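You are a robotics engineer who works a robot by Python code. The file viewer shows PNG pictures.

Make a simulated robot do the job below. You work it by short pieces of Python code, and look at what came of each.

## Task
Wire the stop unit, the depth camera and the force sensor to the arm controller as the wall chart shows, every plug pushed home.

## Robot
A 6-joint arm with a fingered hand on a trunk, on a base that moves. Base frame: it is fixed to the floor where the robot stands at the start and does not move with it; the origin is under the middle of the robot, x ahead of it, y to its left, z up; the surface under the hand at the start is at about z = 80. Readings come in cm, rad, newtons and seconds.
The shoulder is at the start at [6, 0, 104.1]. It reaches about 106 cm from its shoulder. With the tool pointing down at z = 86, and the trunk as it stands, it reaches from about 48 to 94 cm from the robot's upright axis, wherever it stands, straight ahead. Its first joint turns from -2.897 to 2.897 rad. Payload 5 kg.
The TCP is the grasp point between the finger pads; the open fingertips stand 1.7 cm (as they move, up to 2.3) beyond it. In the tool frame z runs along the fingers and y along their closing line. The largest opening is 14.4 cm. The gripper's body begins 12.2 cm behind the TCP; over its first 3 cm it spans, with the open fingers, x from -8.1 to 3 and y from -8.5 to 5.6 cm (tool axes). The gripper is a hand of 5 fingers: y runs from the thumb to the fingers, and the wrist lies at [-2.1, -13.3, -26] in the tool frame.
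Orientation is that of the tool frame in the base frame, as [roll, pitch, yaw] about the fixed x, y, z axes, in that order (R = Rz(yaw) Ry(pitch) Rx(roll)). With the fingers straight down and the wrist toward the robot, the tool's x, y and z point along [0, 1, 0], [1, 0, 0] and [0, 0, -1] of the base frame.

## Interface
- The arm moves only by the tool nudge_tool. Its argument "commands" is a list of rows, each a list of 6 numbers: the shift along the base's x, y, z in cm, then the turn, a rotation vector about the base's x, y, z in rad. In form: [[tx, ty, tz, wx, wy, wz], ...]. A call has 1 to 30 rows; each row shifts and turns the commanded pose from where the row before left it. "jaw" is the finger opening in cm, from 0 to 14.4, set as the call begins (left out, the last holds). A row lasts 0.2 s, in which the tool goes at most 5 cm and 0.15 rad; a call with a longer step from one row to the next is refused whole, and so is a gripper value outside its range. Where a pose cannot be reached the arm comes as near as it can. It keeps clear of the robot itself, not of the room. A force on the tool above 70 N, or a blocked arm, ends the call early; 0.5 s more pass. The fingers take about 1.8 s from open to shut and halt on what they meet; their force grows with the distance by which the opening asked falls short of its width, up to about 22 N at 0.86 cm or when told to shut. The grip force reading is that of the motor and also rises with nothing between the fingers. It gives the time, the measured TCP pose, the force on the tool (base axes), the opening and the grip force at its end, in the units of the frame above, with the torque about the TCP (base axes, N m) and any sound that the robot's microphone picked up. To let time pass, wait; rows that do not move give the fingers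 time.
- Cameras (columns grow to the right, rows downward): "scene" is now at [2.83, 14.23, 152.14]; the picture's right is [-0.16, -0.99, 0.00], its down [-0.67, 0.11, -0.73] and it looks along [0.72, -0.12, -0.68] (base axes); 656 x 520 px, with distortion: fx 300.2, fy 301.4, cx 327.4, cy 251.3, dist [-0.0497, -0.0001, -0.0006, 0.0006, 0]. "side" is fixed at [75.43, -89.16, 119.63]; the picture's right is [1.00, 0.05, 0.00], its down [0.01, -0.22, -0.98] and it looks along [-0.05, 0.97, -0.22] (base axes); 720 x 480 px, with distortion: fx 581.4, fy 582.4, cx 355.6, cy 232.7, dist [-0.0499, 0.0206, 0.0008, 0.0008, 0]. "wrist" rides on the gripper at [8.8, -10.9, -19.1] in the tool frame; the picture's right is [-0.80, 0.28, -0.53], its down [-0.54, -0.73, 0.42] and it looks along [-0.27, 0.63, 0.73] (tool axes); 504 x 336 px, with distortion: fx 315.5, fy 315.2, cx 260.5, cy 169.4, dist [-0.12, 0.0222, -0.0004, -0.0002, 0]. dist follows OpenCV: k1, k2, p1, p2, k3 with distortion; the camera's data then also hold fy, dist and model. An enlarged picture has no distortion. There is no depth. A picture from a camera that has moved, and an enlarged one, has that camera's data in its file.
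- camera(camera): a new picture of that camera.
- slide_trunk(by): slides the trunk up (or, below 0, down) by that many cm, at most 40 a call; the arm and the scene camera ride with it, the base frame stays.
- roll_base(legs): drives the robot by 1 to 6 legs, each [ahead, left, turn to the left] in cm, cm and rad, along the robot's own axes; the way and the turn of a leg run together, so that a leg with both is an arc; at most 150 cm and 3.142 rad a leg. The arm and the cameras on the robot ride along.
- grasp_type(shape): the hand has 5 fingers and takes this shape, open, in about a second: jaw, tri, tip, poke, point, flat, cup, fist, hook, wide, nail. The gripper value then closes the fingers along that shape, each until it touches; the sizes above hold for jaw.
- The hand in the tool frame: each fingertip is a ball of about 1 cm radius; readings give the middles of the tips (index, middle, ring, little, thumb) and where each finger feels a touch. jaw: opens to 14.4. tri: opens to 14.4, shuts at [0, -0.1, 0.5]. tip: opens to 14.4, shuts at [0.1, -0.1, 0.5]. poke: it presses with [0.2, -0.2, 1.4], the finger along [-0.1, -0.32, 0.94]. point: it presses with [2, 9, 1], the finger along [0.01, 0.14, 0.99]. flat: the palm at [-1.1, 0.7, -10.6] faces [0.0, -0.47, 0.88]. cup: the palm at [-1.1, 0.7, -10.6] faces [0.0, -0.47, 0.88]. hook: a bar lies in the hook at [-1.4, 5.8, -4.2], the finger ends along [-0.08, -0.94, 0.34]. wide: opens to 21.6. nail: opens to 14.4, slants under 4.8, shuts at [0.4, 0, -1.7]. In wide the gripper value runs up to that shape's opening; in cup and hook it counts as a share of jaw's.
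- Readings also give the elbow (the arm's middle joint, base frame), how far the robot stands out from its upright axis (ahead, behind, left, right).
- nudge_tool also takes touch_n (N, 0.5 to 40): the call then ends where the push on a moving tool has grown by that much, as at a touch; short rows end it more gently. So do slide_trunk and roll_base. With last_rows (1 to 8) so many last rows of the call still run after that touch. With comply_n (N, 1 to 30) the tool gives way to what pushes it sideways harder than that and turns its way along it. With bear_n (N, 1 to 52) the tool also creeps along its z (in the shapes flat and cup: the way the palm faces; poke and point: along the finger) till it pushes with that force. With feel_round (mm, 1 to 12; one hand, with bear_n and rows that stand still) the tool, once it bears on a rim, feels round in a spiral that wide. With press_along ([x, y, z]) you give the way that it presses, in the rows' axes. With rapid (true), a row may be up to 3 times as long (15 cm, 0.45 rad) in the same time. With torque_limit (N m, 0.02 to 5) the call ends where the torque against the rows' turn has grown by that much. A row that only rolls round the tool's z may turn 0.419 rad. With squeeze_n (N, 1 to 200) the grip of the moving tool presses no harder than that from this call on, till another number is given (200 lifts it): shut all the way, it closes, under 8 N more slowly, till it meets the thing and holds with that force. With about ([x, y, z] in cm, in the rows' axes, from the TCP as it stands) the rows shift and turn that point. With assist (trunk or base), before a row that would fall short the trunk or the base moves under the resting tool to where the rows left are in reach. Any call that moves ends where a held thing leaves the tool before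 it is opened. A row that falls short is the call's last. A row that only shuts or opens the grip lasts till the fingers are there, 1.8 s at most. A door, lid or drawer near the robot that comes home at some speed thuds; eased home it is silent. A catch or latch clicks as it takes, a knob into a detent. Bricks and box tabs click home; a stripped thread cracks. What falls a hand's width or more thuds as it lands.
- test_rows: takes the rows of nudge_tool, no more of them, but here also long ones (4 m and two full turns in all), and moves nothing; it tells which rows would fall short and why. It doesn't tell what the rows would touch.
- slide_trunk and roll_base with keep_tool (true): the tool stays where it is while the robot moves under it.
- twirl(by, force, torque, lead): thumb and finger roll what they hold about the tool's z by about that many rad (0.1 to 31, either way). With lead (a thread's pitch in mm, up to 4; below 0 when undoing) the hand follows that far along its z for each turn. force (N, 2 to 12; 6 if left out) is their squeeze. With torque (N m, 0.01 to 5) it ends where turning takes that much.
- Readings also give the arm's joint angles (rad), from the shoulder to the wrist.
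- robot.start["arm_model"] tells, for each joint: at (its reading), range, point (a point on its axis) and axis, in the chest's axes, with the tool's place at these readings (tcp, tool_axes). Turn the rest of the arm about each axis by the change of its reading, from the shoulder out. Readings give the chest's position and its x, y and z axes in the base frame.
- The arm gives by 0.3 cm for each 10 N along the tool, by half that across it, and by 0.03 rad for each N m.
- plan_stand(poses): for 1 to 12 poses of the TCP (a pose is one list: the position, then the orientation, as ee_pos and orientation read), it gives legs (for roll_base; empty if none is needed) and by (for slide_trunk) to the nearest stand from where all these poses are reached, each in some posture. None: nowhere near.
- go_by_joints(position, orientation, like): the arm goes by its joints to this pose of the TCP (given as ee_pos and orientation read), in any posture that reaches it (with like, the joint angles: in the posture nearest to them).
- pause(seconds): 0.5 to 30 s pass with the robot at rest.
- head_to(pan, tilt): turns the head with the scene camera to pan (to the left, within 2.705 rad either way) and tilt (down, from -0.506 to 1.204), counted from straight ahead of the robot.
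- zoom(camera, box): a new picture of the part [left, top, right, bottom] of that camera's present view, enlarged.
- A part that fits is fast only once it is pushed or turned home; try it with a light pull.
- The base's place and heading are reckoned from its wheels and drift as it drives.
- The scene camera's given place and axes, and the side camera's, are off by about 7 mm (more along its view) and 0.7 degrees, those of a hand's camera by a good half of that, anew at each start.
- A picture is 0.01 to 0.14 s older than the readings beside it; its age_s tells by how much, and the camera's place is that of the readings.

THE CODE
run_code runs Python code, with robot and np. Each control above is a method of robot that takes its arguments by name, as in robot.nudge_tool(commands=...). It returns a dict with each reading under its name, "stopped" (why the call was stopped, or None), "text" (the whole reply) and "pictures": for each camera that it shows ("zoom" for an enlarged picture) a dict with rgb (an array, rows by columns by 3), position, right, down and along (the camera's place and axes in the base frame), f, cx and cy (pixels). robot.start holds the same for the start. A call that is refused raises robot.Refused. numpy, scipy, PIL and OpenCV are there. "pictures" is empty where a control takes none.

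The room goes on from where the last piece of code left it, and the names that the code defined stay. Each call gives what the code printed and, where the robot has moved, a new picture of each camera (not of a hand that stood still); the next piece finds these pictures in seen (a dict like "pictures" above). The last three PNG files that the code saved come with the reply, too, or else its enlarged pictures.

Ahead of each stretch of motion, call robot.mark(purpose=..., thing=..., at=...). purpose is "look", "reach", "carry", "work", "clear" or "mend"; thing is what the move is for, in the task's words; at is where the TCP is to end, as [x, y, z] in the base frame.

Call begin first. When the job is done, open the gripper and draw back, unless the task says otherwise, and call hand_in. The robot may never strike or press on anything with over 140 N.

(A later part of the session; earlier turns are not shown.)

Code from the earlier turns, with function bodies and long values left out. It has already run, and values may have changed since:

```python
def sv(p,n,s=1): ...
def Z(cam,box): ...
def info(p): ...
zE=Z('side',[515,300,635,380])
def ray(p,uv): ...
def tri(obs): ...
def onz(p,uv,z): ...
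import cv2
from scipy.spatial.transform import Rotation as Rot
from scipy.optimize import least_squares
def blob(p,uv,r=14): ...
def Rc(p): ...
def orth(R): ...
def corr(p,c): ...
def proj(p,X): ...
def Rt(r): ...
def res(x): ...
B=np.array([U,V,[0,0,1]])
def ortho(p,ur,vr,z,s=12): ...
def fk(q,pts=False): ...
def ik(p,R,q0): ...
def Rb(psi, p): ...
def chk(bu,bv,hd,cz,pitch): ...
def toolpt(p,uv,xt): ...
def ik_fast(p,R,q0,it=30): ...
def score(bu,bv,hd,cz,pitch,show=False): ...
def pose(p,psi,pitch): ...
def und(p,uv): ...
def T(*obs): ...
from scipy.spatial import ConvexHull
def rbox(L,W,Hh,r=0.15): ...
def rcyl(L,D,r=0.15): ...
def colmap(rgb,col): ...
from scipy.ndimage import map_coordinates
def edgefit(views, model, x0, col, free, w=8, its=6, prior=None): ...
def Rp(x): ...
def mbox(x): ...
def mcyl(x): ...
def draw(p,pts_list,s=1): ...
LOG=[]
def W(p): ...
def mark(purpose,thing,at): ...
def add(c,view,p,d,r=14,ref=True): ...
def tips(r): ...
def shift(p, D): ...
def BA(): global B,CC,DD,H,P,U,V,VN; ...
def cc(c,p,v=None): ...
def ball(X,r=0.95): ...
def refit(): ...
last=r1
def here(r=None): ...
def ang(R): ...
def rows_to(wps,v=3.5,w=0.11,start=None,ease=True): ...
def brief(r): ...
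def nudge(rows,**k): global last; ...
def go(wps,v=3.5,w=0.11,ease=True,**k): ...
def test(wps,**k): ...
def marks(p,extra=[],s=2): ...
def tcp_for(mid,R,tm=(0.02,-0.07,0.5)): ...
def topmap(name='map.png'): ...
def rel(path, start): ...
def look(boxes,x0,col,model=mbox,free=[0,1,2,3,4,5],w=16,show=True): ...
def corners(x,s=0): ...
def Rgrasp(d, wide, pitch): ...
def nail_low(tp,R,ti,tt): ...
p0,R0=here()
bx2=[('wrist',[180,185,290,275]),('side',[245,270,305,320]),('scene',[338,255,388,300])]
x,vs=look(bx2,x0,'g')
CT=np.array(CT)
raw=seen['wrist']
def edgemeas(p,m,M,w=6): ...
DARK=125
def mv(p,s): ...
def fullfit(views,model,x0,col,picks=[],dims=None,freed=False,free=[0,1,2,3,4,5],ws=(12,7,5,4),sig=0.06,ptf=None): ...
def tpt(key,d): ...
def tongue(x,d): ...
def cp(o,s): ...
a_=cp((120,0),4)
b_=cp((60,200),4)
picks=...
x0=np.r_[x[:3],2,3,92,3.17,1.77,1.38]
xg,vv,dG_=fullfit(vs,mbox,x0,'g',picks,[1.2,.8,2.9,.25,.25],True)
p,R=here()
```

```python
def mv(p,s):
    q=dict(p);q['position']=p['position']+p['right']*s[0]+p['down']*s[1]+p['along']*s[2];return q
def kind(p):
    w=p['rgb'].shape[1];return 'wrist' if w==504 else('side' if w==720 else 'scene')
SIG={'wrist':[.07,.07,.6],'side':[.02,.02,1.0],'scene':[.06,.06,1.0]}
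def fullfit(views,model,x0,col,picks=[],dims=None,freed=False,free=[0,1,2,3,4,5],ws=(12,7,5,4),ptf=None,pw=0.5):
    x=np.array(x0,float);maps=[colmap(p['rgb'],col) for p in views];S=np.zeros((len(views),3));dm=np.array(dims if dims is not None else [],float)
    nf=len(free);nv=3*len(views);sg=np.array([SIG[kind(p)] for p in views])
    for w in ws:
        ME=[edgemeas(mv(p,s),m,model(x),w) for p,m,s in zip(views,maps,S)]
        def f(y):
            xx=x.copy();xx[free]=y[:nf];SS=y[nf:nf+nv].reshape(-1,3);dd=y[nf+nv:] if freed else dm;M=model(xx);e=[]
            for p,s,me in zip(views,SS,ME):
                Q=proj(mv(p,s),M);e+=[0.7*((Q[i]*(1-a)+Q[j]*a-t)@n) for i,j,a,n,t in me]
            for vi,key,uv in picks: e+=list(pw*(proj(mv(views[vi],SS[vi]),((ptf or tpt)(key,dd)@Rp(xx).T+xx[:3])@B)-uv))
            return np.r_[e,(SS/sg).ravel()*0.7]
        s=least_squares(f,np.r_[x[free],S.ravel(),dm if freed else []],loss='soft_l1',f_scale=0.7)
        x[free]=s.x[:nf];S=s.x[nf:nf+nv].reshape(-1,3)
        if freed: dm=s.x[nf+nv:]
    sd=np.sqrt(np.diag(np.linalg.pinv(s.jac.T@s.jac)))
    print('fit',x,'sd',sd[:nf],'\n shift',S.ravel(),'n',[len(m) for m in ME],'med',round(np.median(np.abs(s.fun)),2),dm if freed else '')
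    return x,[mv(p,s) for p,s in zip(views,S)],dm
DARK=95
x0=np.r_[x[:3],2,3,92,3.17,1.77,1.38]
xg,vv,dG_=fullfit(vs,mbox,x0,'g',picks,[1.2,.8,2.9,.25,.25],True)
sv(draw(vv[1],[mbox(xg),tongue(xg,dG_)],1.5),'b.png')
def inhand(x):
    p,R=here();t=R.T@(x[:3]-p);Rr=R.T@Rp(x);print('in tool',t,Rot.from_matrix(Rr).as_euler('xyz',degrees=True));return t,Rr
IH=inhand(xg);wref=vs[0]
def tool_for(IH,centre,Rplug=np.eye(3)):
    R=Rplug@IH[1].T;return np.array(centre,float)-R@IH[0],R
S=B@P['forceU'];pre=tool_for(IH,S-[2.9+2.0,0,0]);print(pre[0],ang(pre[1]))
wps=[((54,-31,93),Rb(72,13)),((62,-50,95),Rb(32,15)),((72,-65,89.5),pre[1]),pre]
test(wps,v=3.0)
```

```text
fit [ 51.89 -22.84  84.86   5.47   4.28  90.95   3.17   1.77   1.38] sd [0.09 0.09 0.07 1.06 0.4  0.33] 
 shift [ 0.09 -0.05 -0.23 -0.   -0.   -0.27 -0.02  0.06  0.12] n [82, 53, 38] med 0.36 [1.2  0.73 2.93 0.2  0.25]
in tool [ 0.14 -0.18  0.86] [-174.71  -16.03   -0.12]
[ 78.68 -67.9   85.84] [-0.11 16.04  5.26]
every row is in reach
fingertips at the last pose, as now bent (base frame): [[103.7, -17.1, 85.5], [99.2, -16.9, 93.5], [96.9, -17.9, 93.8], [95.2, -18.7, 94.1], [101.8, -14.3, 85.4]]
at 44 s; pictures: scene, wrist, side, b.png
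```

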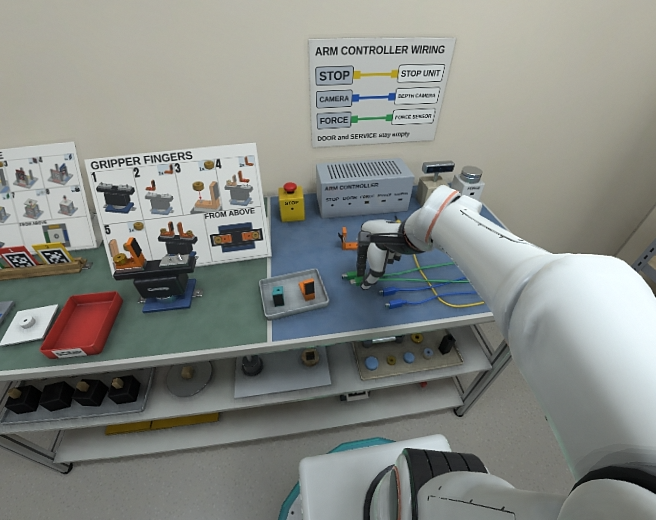

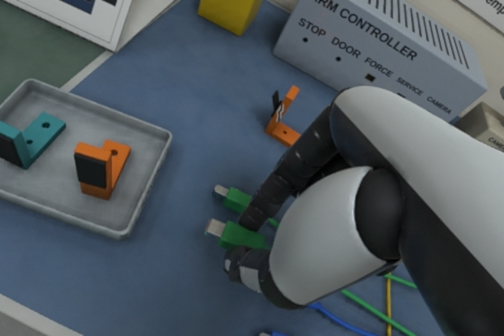

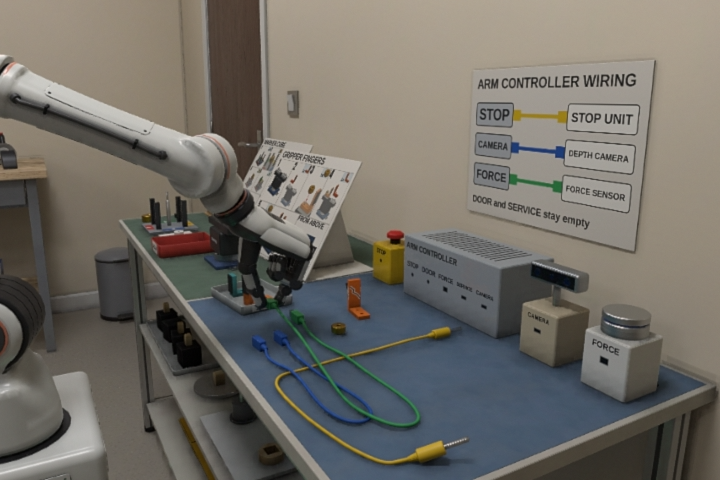

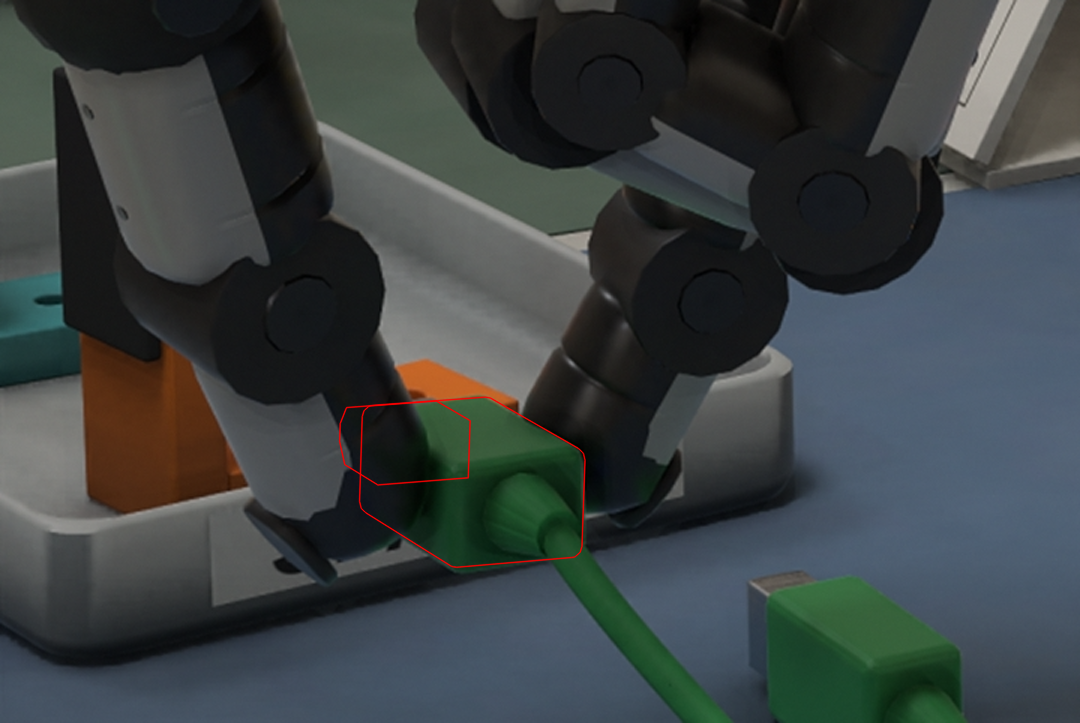

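```python
xg[3]=3.8;IH=inhand(xg)
pre=tool_for(IH,S-[2.9+2.0,0,0])
wps=[((54,-31,93),Rb(72,13)),((62,-50,95),Rb(32,15)),((72,-65,89.5),pre[1]),pre]
r=go(wps,v=3.0);cmd=pre
def pred(IH):
    p,R=here();return np.r_[p+R@IH[0],Rot.from_matrix(R@IH[1]).as_euler('xyz',degrees=True)]
xp=np.r_[pred(IH),3.17,1.77,1.38];print(xp)
def boxat(cam,X,h):
    p=seen[cam] if cam in seen else None
    p=robot.camera(camera=cam)['pictures'][cam];q=proj(cc(cam,p),W(X));Hh,Ww=p['rgb'].shape[:2]
    a=h*Ww/Hh;x0=min(max(q[0]-a,0),Ww-2*a);y0=min(max(q[1]-h,0),Hh-2*h)
    return [float(x0),float(y0),float(x0+2*a),float(y0+2*h)]
def zat(cam,X,h): return cc(cam,Z(cam,boxat(cam,X,h)))
c=(xp[:3]+S)/2
vs=[zat('wrist',c,50),zat('side',c,40),zat('scene',c,30)]
for v_,n in zip(vs,'abc'): sv(marks(v_,[mbox(xp),tongue(xp,dG_)],2 if n=='a' else 1.5),n+'.png')
```

```text
in tool [ 0.14 -0.18  0.86] [-176.38  -16.03   -0.12]
t 48.7 stop None | p [ 78.63 -67.96  85.77] ang [-0.13 15.62  3.84] F [ 0.5   0.04 -1.3 ] w 1.23 gf 7.9
   tips [0.17, 1.6, 0.58] [0.12, -1.77, 0.38] q [0.464, 0.714, 0.0, 1.047, -0.953, 1.07, 1.197]
   > touch: [[0.15, 0.81, 0.52], -, -, -, [0.16, -1.01, 0.38]]
   > joints allow a turn about the tool's z of: [0.349, -0.698]
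[ 78.99 -67.83  84.97  -0.25   0.42  -0.05   3.17   1.77   1.38]
at 49 s; pictures: scene, wrist, side, a.png, b.png, c.png
```

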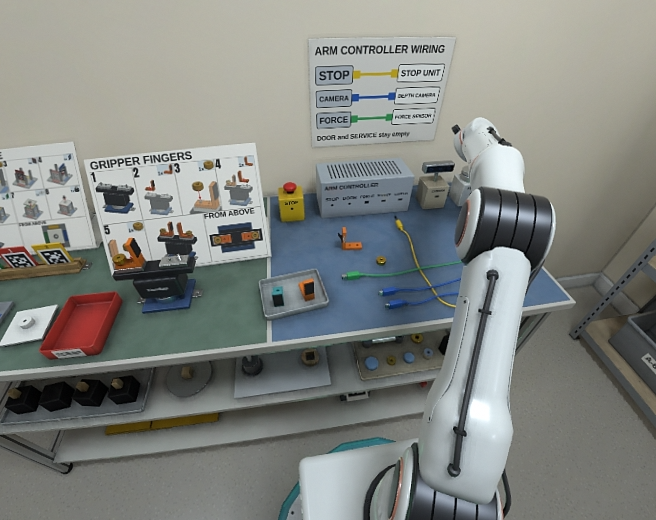

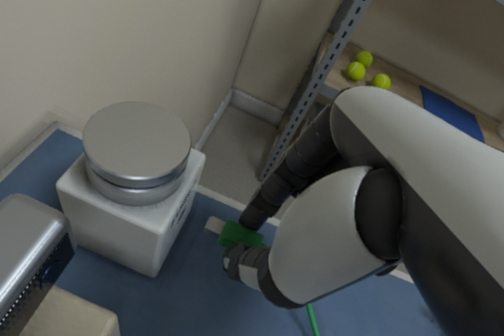

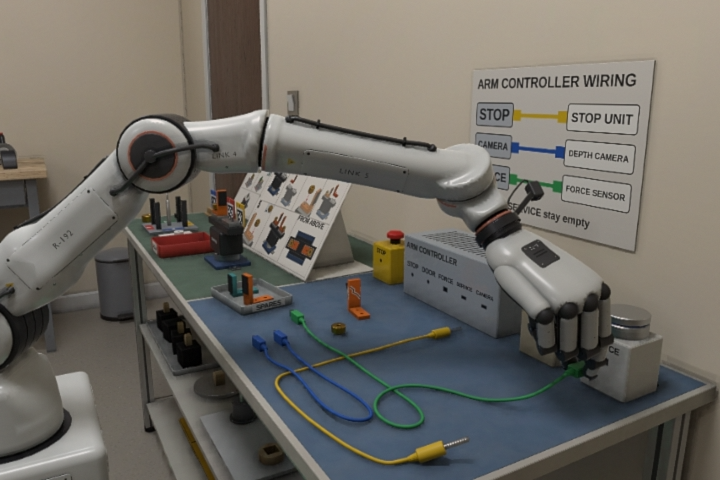

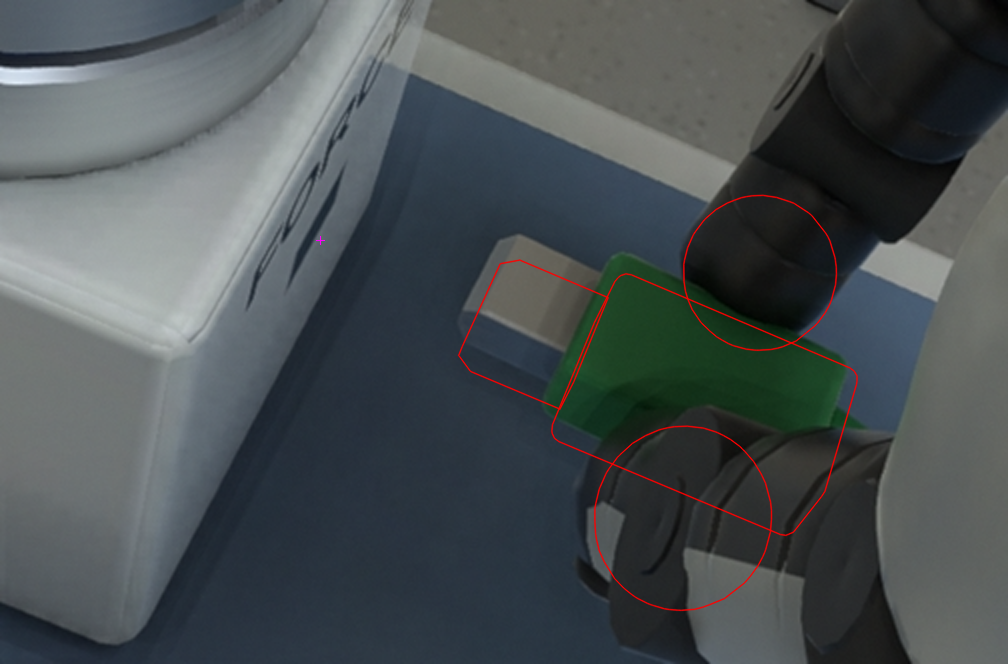

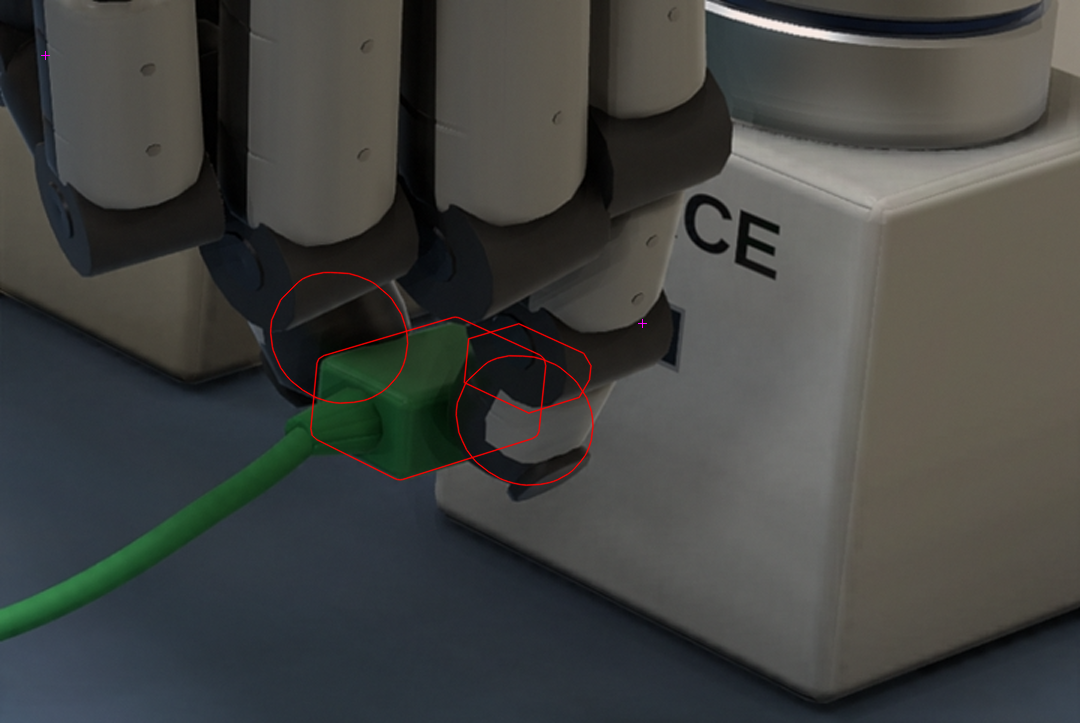

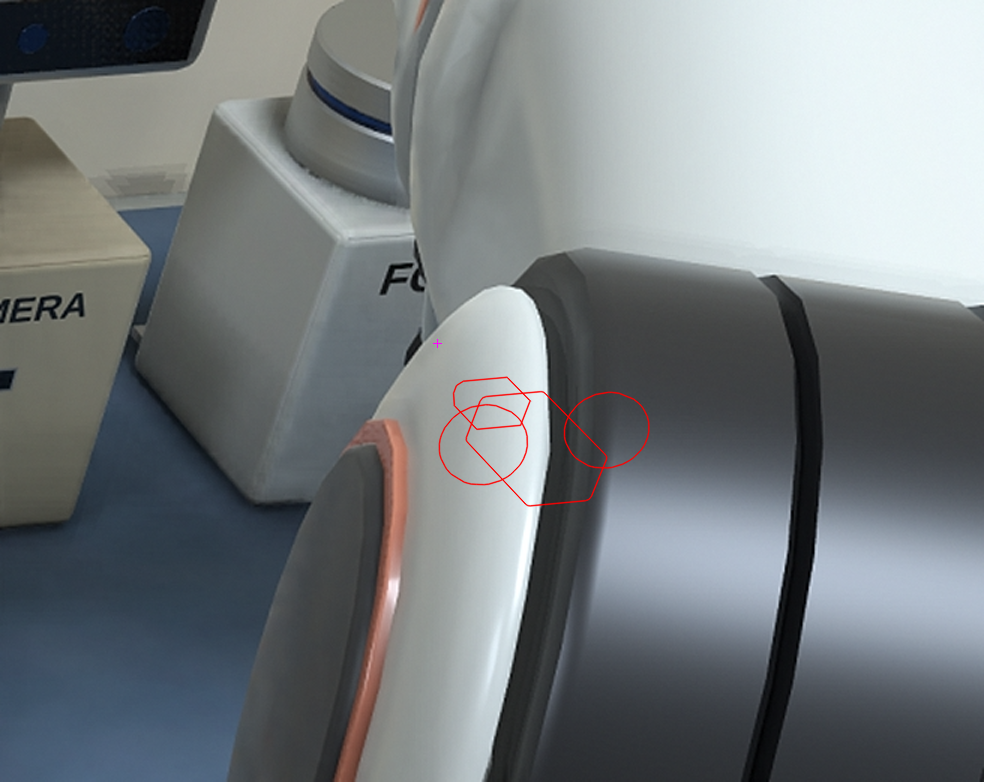

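```python
def regis(p,X,uv):
    s=least_squares(lambda s:proj(mv(p,[s[0],s[1],0]),W(X))-uv,[0,0]).x;print('view shift',s);return mv(p,[s[0],s[1],0])
def sockrect(S,w,h): return np.array([S+[0,j*w/2,k*h/2] for j in(-1,1) for k in(-1,1)])@B
d2=cp((0,0),2)
vw=regis(vs[0],S,d2(316,227.5))
SIG['wrist']=[.015,.015,.5]
picks=[(0,'sru',d2(519,234)),(0,'slu',d2(478,314)),(0,'tru',d2(497,241)),(0,'tlu',d2(461,313))]
dG_=np.array([1.2,.78,2.92,.22,.25])
xq,vv,_=fullfit([vw,vs[1]],mbox,xp,'g',picks,dG_,ws=(14,7,5,4))
tip=xq[:3]+Rp(xq)[:,0]*2.92;print('tip-socket',tip-S)
sv(draw(vv[0],[mbox(xq),tongue(xq,dG_),sockrect(S,1.3,.9)],2),'a.png');sv(draw(vv[1],[mbox(xq),tongue(xq,dG_),sockrect(S,1.3,.9)],1.5),'b.png')
inhand(xq);print('meas-cmd',here()[0]-cmd[0])
```

```text
view shift [0.05 0.15]
fit [ 79.08 -67.82  84.96  -4.76  -0.73  -2.28   3.17   1.77   1.38] sd [0.02 0.06 0.04 1.22 0.53 0.43] 
 shift [-0.   -0.   -0.29 -0.    0.    0.09] n [75, 38] med 0.15 
tip-socket [-1.95 -0.14 -0.05]
in tool [ 0.21 -0.2   0.89] [178.47 -15.02   2.27]
meas-cmd [-0.05 -0.04 -0.07]
at 49 s; pictures: a.png, b.png
```

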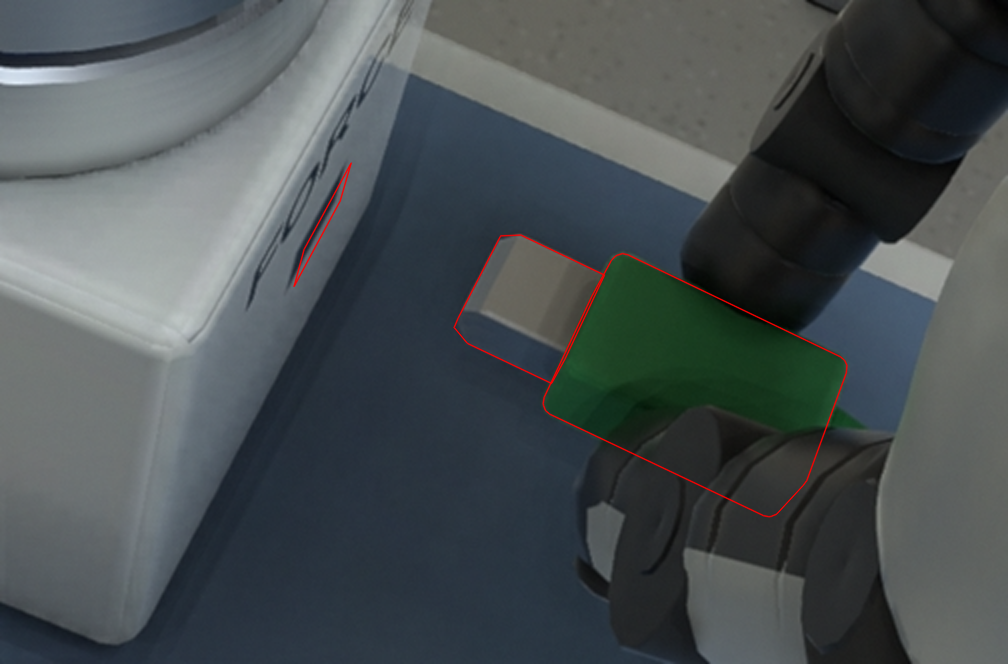

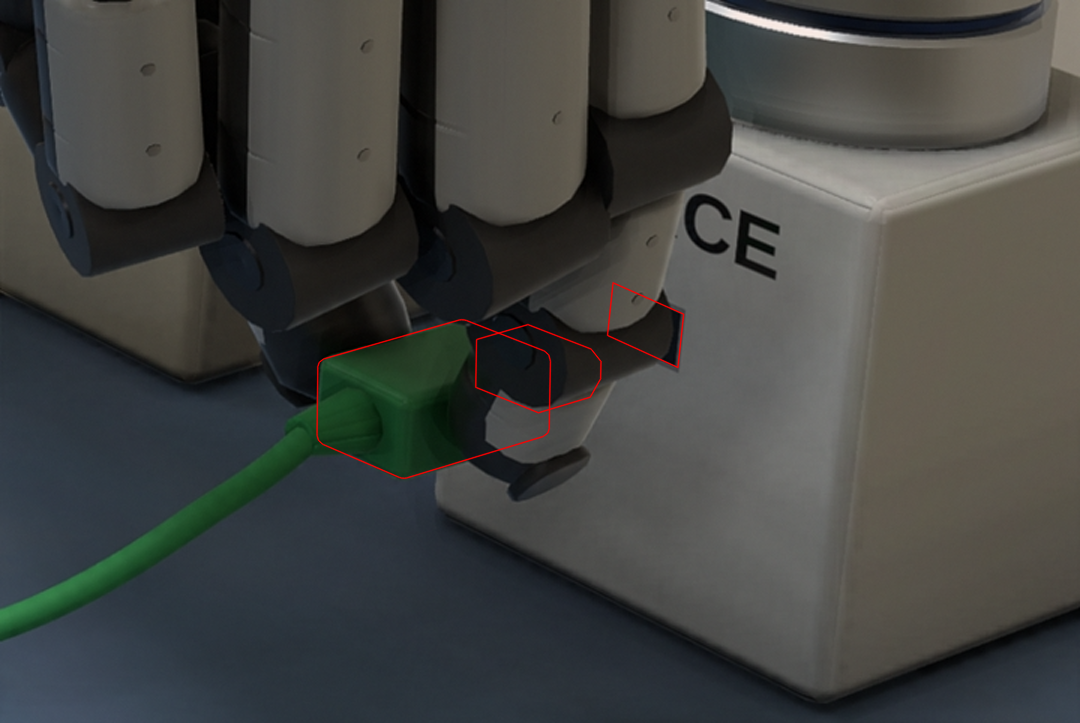

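```python
w2=Z('wrist',bx2[0][1])
def edges(im): 
    return cv2.Canny(cv2.GaussianBlur(cv2.resize(im,None,fx=2,fy=2,interpolation=cv2.INTER_CUBIC),(0,0),1.5),10,25)
im=cv2.resize(np.clip(w2['rgb']*1.5,0,255).astype(np.uint8),None,fx=2,fy=2,interpolation=cv2.INTER_CUBIC);im[edges(wref['rgb'])>0]=(255,0,0);sv(im,'a.png')
def mv(p,s):
    Hh,Ww=p['rgb'].shape[:2];d=ray(p,(Ww/2,Hh/2))[1];e1=np.cross(p['down'],d);e1/=np.linalg.norm(e1);e2=np.cross(d,e1)
    q=dict(p);q['position']=p['position']+e1*s[0]+e2*s[1]+d*s[2];return q
sz=zat('side',xq[:3],30)
sv(np.clip(sz['rgb'][120:380,200:520]*2.2,0,255).astype(np.uint8),'b.png',3)
```

```text
at 49 s; pictures: a.png, b.png
```

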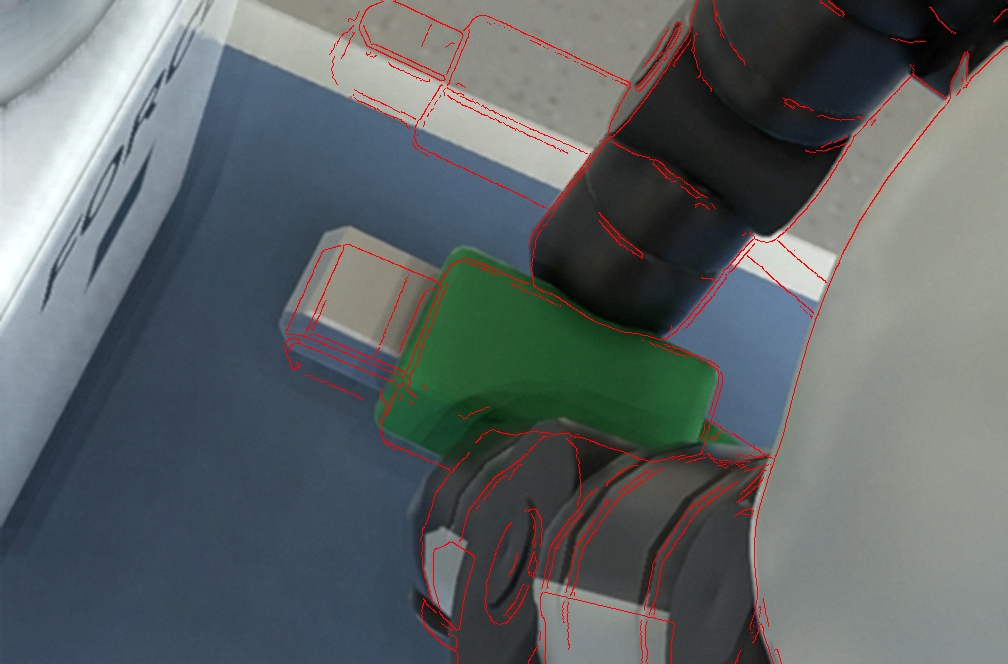

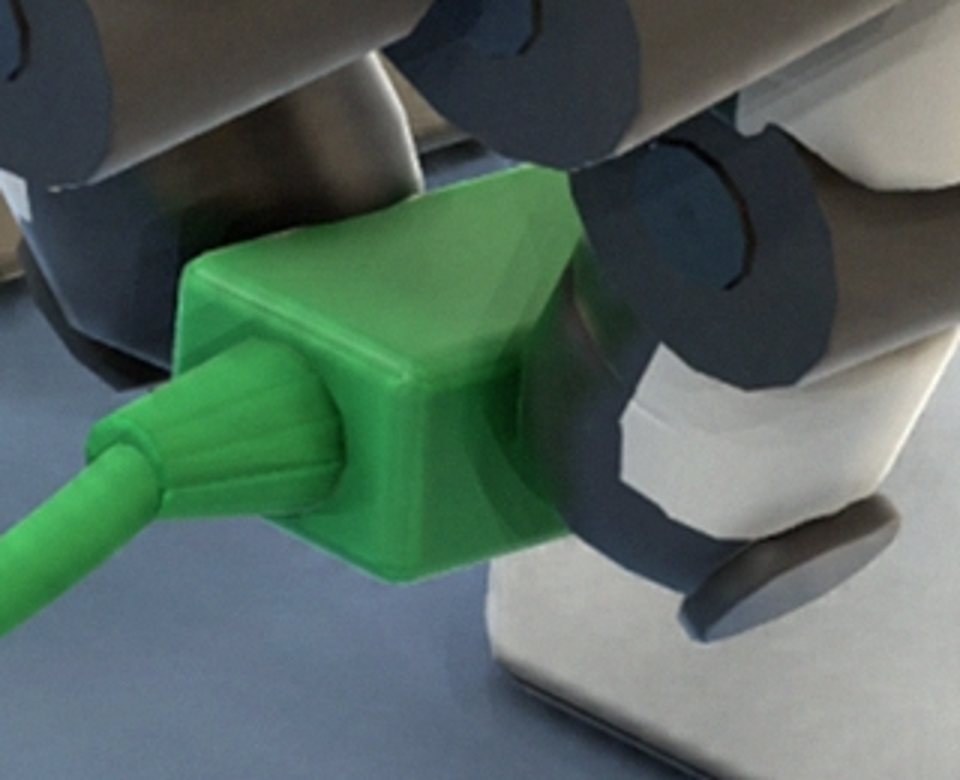

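```python
def bedge(key,x):
    # key like 'x+-': the edge along that axis at those signs of the other two
    ax='xyz'.index(key[0]);o=[i for i in range(3) if i!=ax];pts=np.zeros((2,3));pts[:,ax]=[-1,1]
    for i,sg in zip(o,key[1:]): pts[:,i]=(x[6+i]/2-0.044)*(1 if sg=='+' else -1)
    return (pts@Rp(x).T+x[:3])@B
def fullfit(views,model,x0,col,picks=[],dims=None,freed=False,free=[0,1,2,3,4,5],ws=(12,7,5,4),ptf=None,pw=0.5,lines=[],lw=1.5,prior=None):
    x=np.array(x0,float);maps=[colmap(p['rgb'],col) for p in views];S=np.zeros((len(views),3));dm=np.array(dims if dims is not None else [],float)
    nf=len(free);nv=3*len(views);sg=np.array([SIG[kind(p)] for p in views])
    for w in ws:
        ME=[edgemeas(mv(p,s),m,model(x),w) for p,m,s in zip(views,maps,S)]
        def f(y):
            xx=x.copy();xx[free]=y[:nf];SS=y[nf:nf+nv].reshape(-1,3);dd=y[nf+nv:] if freed else dm;M=model(xx);e=[];VV=[mv(p,s) for p,s in zip(views,SS)]
            for p,me in zip(VV,ME):
                Q=proj(p,M);e+=[0.7*((Q[i]*(1-a)+Q[j]*a-t)@n) for i,j,a,n,t in me]
            for vi,key,uv in picks: e+=list(pw*(proj(VV[vi],((ptf or tpt)(key,dd)@Rp(xx).T+xx[:3])@B)-uv))
            for vi,key,u1,u2 in lines:
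                a,b=proj(VV[vi],bedge(key,xx));n=np.array([b[1]-a[1],a[0]-b[0]]);n/=np.linalg.norm(n);d1,d2_=(u1-a)@n,(u2-a)@n
                e+=[lw*(d1-d2_),0.3*(d1+d2_)]
            if prior: e+=list(prior(xx))
            return np.r_[e,(SS/sg).ravel()*0.7]
        s=least_squares(f,np.r_[x[free],S.ravel(),dm if freed else []],loss='soft_l1',f_scale=0.7)
        x[free]=s.x[:nf];S=s.x[nf:nf+nv].reshape(-1,3)
        if freed: dm=s.x[nf+nv:]
    sd=np.sqrt(np.diag(np.linalg.pinv(s.jac.T@s.jac)))
    print('fit',x,'sd',sd[:nf],'\n shift',S.ravel(),'n',[len(m) for m in ME],'med',round(np.median(np.abs(s.fun)),2),dm if freed else '')
    return x,[mv(p,s) for p,s in zip(views,S)],dm
b_=cp((200,120),3)
lines=[(1,'y-+',b_(222,279),b_(385,366)),(1,'z--',b_(408,410),b_(402,555)),(1,'x-+',b_(440,374),b_(530,333))]
vw=regis(vs[0],S,d2(316,227.5))
xq,vv,_=fullfit([vw,sz],mbox,xq,'g',picks,dG_,ws=(10,6,4),lines=lines)
tip=xq[:3]+Rp(xq)[:,0]*2.92;print('tip-socket',tip-S)
def wire(p,x,s,gain=1.6,keys=('x++','x-+','x--','y++','y-+','y--','z--','z+-','z++','z-+'),extra=[]):
    q=dict(p);q['rgb']=np.clip(p['rgb']*gain,0,255).astype(np.uint8);im=draw(q,[mbox(x)]+extra,s)
    for k in keys:
        a,b=(proj(p,bedge(k,x))+.5)*s-.5;cv2.line(im,tuple(np.round(a*16).astype(int).tolist()),tuple(np.round(b*16).astype(int).tolist()),(255,255,0),1,cv2.LINE_AA,4)
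    return im
sv(wire(vv[0],xq,2,keys=('x++','y++','z++'),extra=[tongue(xq,dG_),sockrect(S,1.3,.9)]),'a.png');sv(wire(vv[1],xq,2,2,keys=('y-+','z--','x-+'),extra=[sockrect(S,1.3,.9)]),'b.png')
```

```text
view shift [0.05 0.15]
fit [ 79.05 -67.89  84.97  -1.85  -1.04  -2.28   3.17   1.77   1.38] sd [0.02 0.02 0.03 0.87 0.48 0.36] 
 shift [ 0.    0.   -0.3   0.   -0.   -1.32] n [72, 53] med 0.18 
tip-socket [-1.98 -0.21 -0.02]
at 49 s; pictures: a.png, b.png
```

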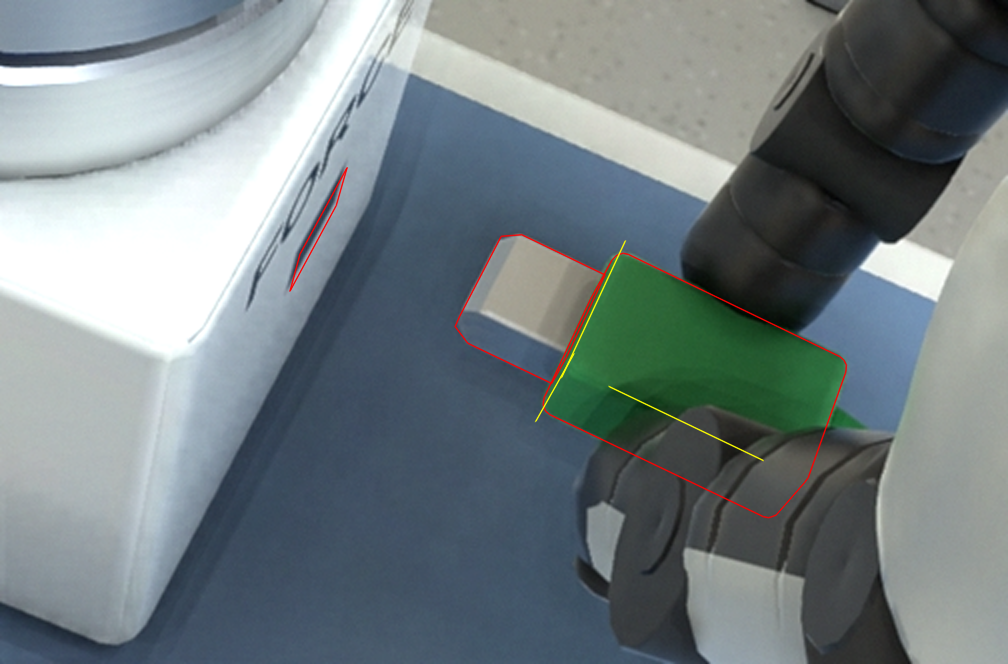

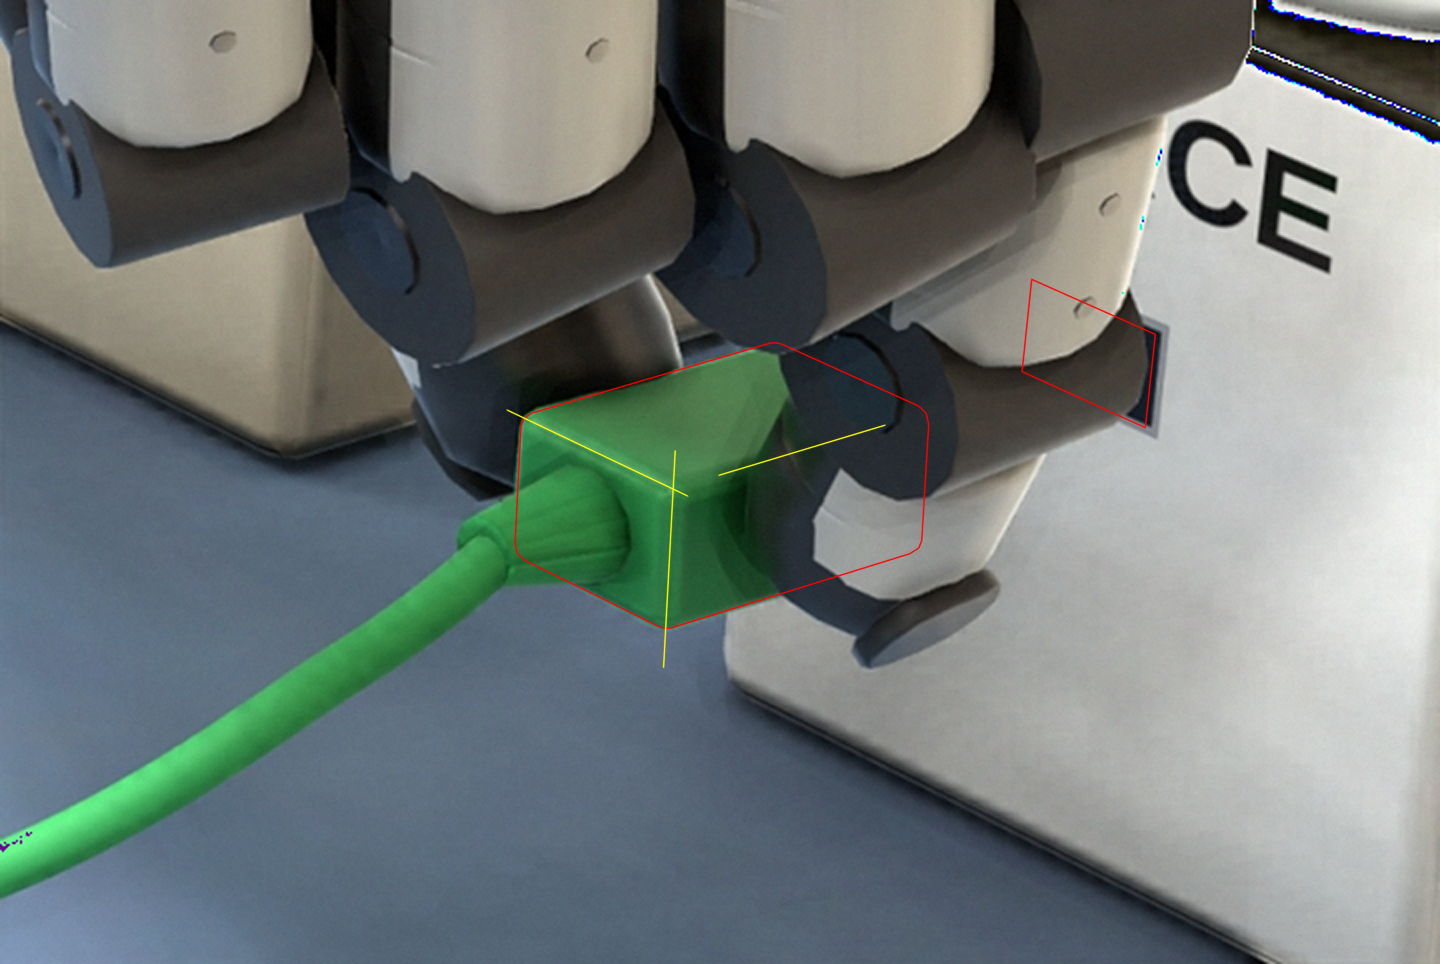

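```python
def correct(xq,target_centre,n=4,Rplug=np.eye(3)):
    # rows that take the measured plug pose to the target pose
    p,R=here();dR=Rplug@Rp(xq).T;p1=np.array(target_centre)+dR@(p-xq[:3]);rv=Rot.from_matrix(dR).as_rotvec()
    wv=np.array([.3,.35,.25,.1]) if n==4 else np.ones(n)/n
    wt=np.array([.45,.4,.15,0]) if n==4 else wv
    d=p1-p
    return [np.r_[(np.array([d[0]*a,d[1]*b,d[2]*b]))@B,(rv*b)@B].tolist() for a,b in zip(wv,wt)]
IH=inhand(xq)
mark('carry','green plug to the force sensor',S-[3.3,0,-.8])
r=nudge(correct(xq,S-[2.92+.35,0,0]))
xp=np.r_[pred(IH),3.17,1.77,1.38];print(xp)
vs=[zat('wrist',xp[:3]+[1.3,0,0],40),zat('side',xp[:3],30)]
sv(wire(vs[0],xp,2,keys=(),extra=[tongue(xp,dG_),sockrect(S,1.3,.9)]),'a.png');sv(wire(vs[1],xp,1.5,2.0,keys=('y-+','z--','x-+')),'b.png')
sv(np.clip(vs[0]['rgb']*1.4,0,255).astype(np.uint8),'c.png',2)
```

```text
in tool [ 0.19 -0.13  0.88] [-178.63  -14.71    2.28]
t 50.6 stop None | p [ 80.26 -67.84  85.96] ang [ 2.18 14.9   1.8 ] F [-0.24 -0.2  -0.4 ] w 1.25 gf 8.5
   tips [0.05, 1.56, 0.57] [0.13, -1.94, 0.43] q [0.468, 0.777, 0.0, 0.925, -0.888, 1.121, 1.072]
   > touch: [[0.07, 0.78, 0.52], -, -, -, [0.1, -0.99, 0.41]]
   > joints allow a turn about the tool's z of: [0.349, -0.698]
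[ 80.66 -67.73  85.16   0.16  -0.25  -0.02   3.17   1.77   1.38]
at 51 s; pictures: scene, wrist, side, a.png, b.png, c.png
```

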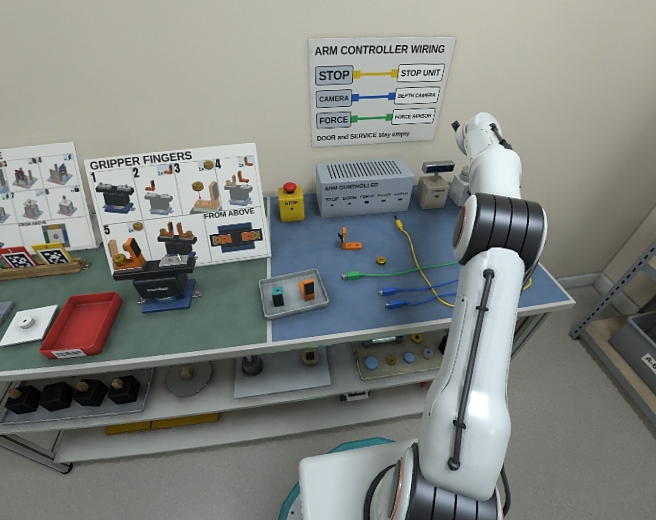

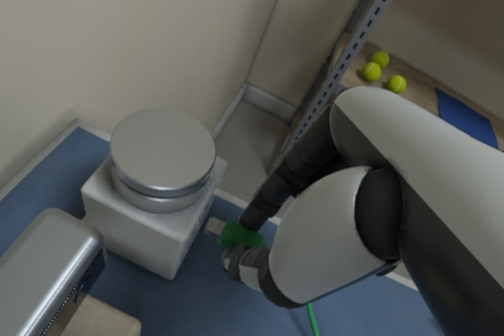

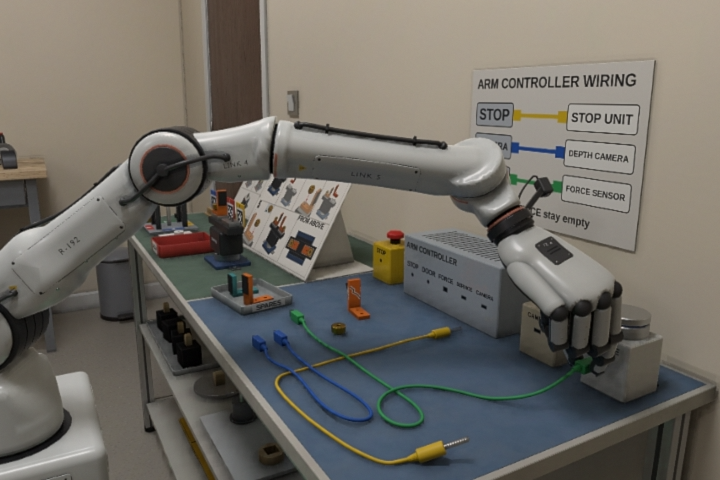

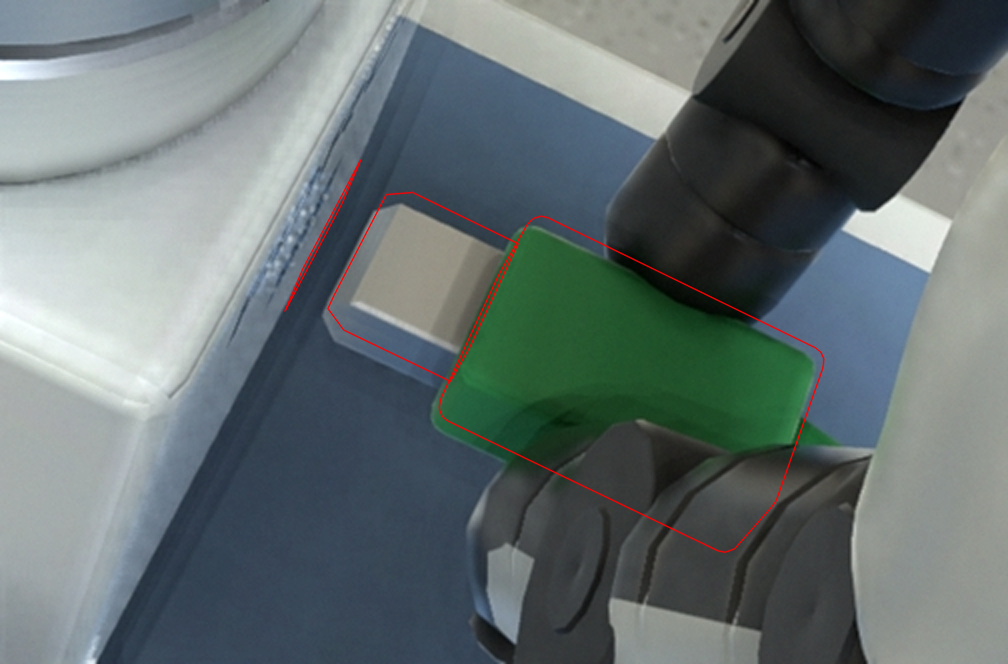

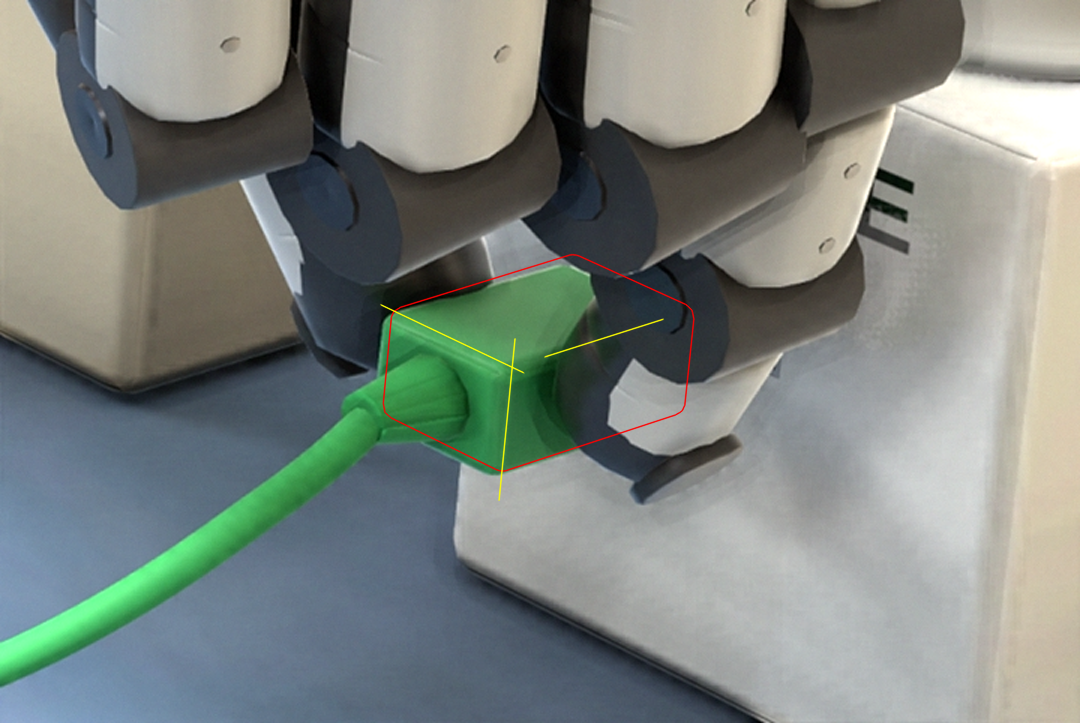

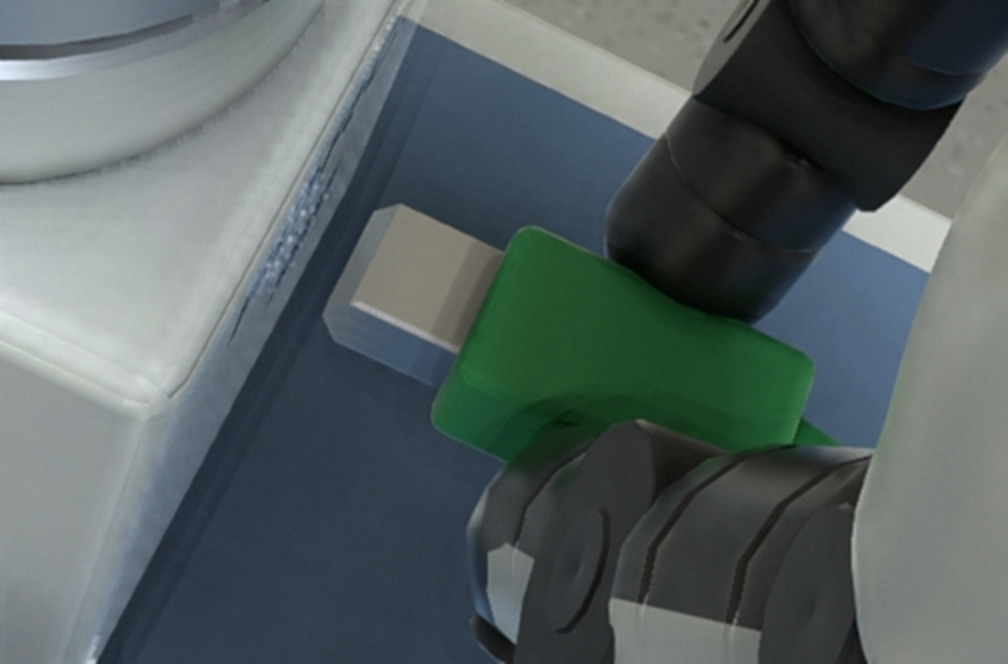

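```python
def onu(p,uv,u):
    o,d=ray(p,uv);o=B@o;d=B@d;return o+d*(u-o[0])/d[0]
sidev=cc('side',zE);cR=onu(sidev,(688,291),84.05);print('corner',cR)
cL=B@onz(vw,d2(178,350),cR[2]);print(cL)
vw2=regis(vs[0],cL,d2(163,400))
picks=[(0,'sru',d2(401,204)),(0,'slu',d2(352,303)),(0,'tru',d2(373,212)),(0,'tlu',d2(328,303))]
x0=xp.copy();x0[2]-=.08
xq,vv,_=fullfit([vw2,vs[1]],mbox,x0,'g',picks,dG_,ws=(12,7,4),prior=lambda x:[(x[3]-0)/1.0])
tip=xq[:3]+Rp(xq)[:,0]*2.92;print('tip-socket',tip-S)
sv(wire(vv[1],xq,1.5,2.0,keys=('y-+','z--','x-+')),'b.png')
```

```text
corner [ 84.05 -71.45  88.27]
[ 84.16 -64.2   88.27]
view shift [0.13 0.05]
fit [ 80.56 -67.67  85.06  -2.1    0.85   0.06   3.17   1.77   1.38] sd [0.02 0.02 0.03 0.98 0.41 0.31] 
 shift [-0.   -0.   -0.05 -0.01  0.   -0.92] n [92, 61] med 0.21 
tip-socket [-0.46  0.12 -0.02]
at 51 s; pictures: b.png
```

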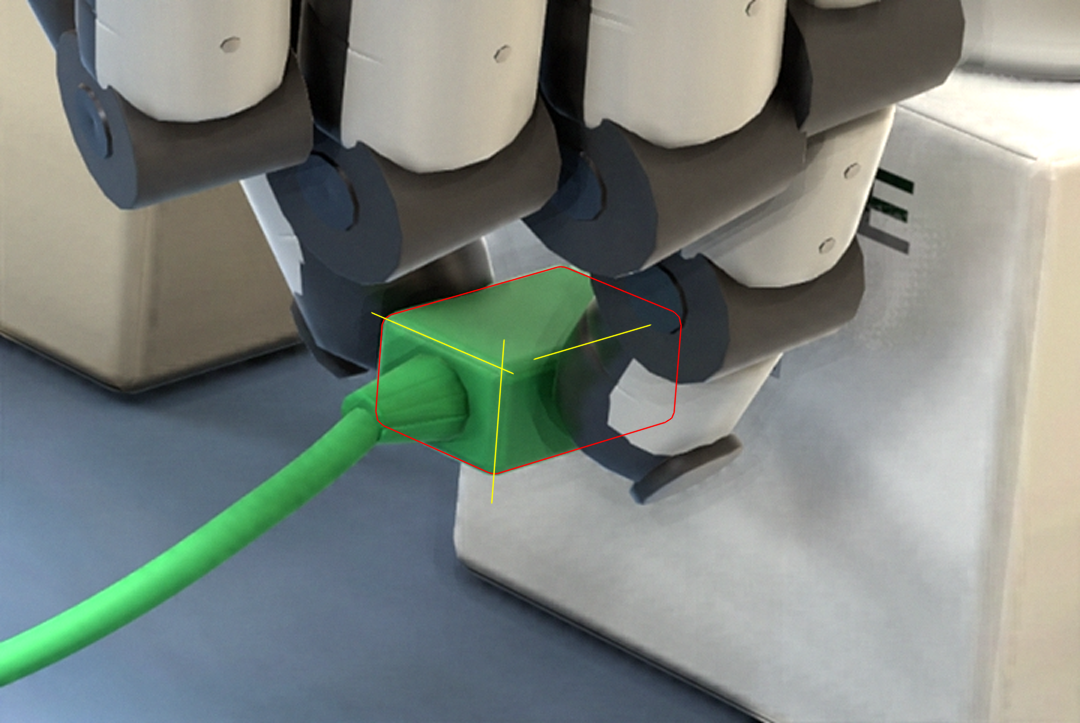

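```python
def brow(d): return np.r_[np.array(d,float)@B,0,0,0].tolist()
mark('work','green plug into the force sensor',S-[1.95,0,-.85])
pA=here()[0]
rows=[brow((.12,-.06,0)),brow((.12,-.03,0))]+[brow((.12,0,0))]*14
r=nudge(rows,touch_n=4)
print('moved',here()[0]-pA)
vs=[zat('wrist',xq[:3]+[2,0,0],40),zat('side',xq[:3]+[1,0,0],30)]
```

```text
t 53.4 stop stopped in row 11: the force on the tool changed by as much as was asked; the commanded pose now lies on the row's line, as far along as the tool got | p [ 81.18 -68.08  86.04] ang [ 2.04 14.73  1.92] F [-1.98 -1.48 -0.3 ] w 1.26 gf 18.5
   tips [0.23, 1.57, 0.61] [0.07, -1.68, 0.41] q [0.463, 0.82, 0.0, 0.848, -0.894, 1.157, 1.047]
   > touch: [[0.16, 0.87, 0.53], -, -, -, [0.01, -0.87, 0.45]]
   > joints allow a turn about the tool's z of: [0.175, -0.698]
   > stopped in row 11: the force on the tool changed by as much as was asked; the commanded pose now lies on the row's line, as far along as the tool got
moved [ 0.93 -0.24  0.08]
at 53 s; pictures: scene, wrist, side, 136_zoom.png, 138_zoom.png
```

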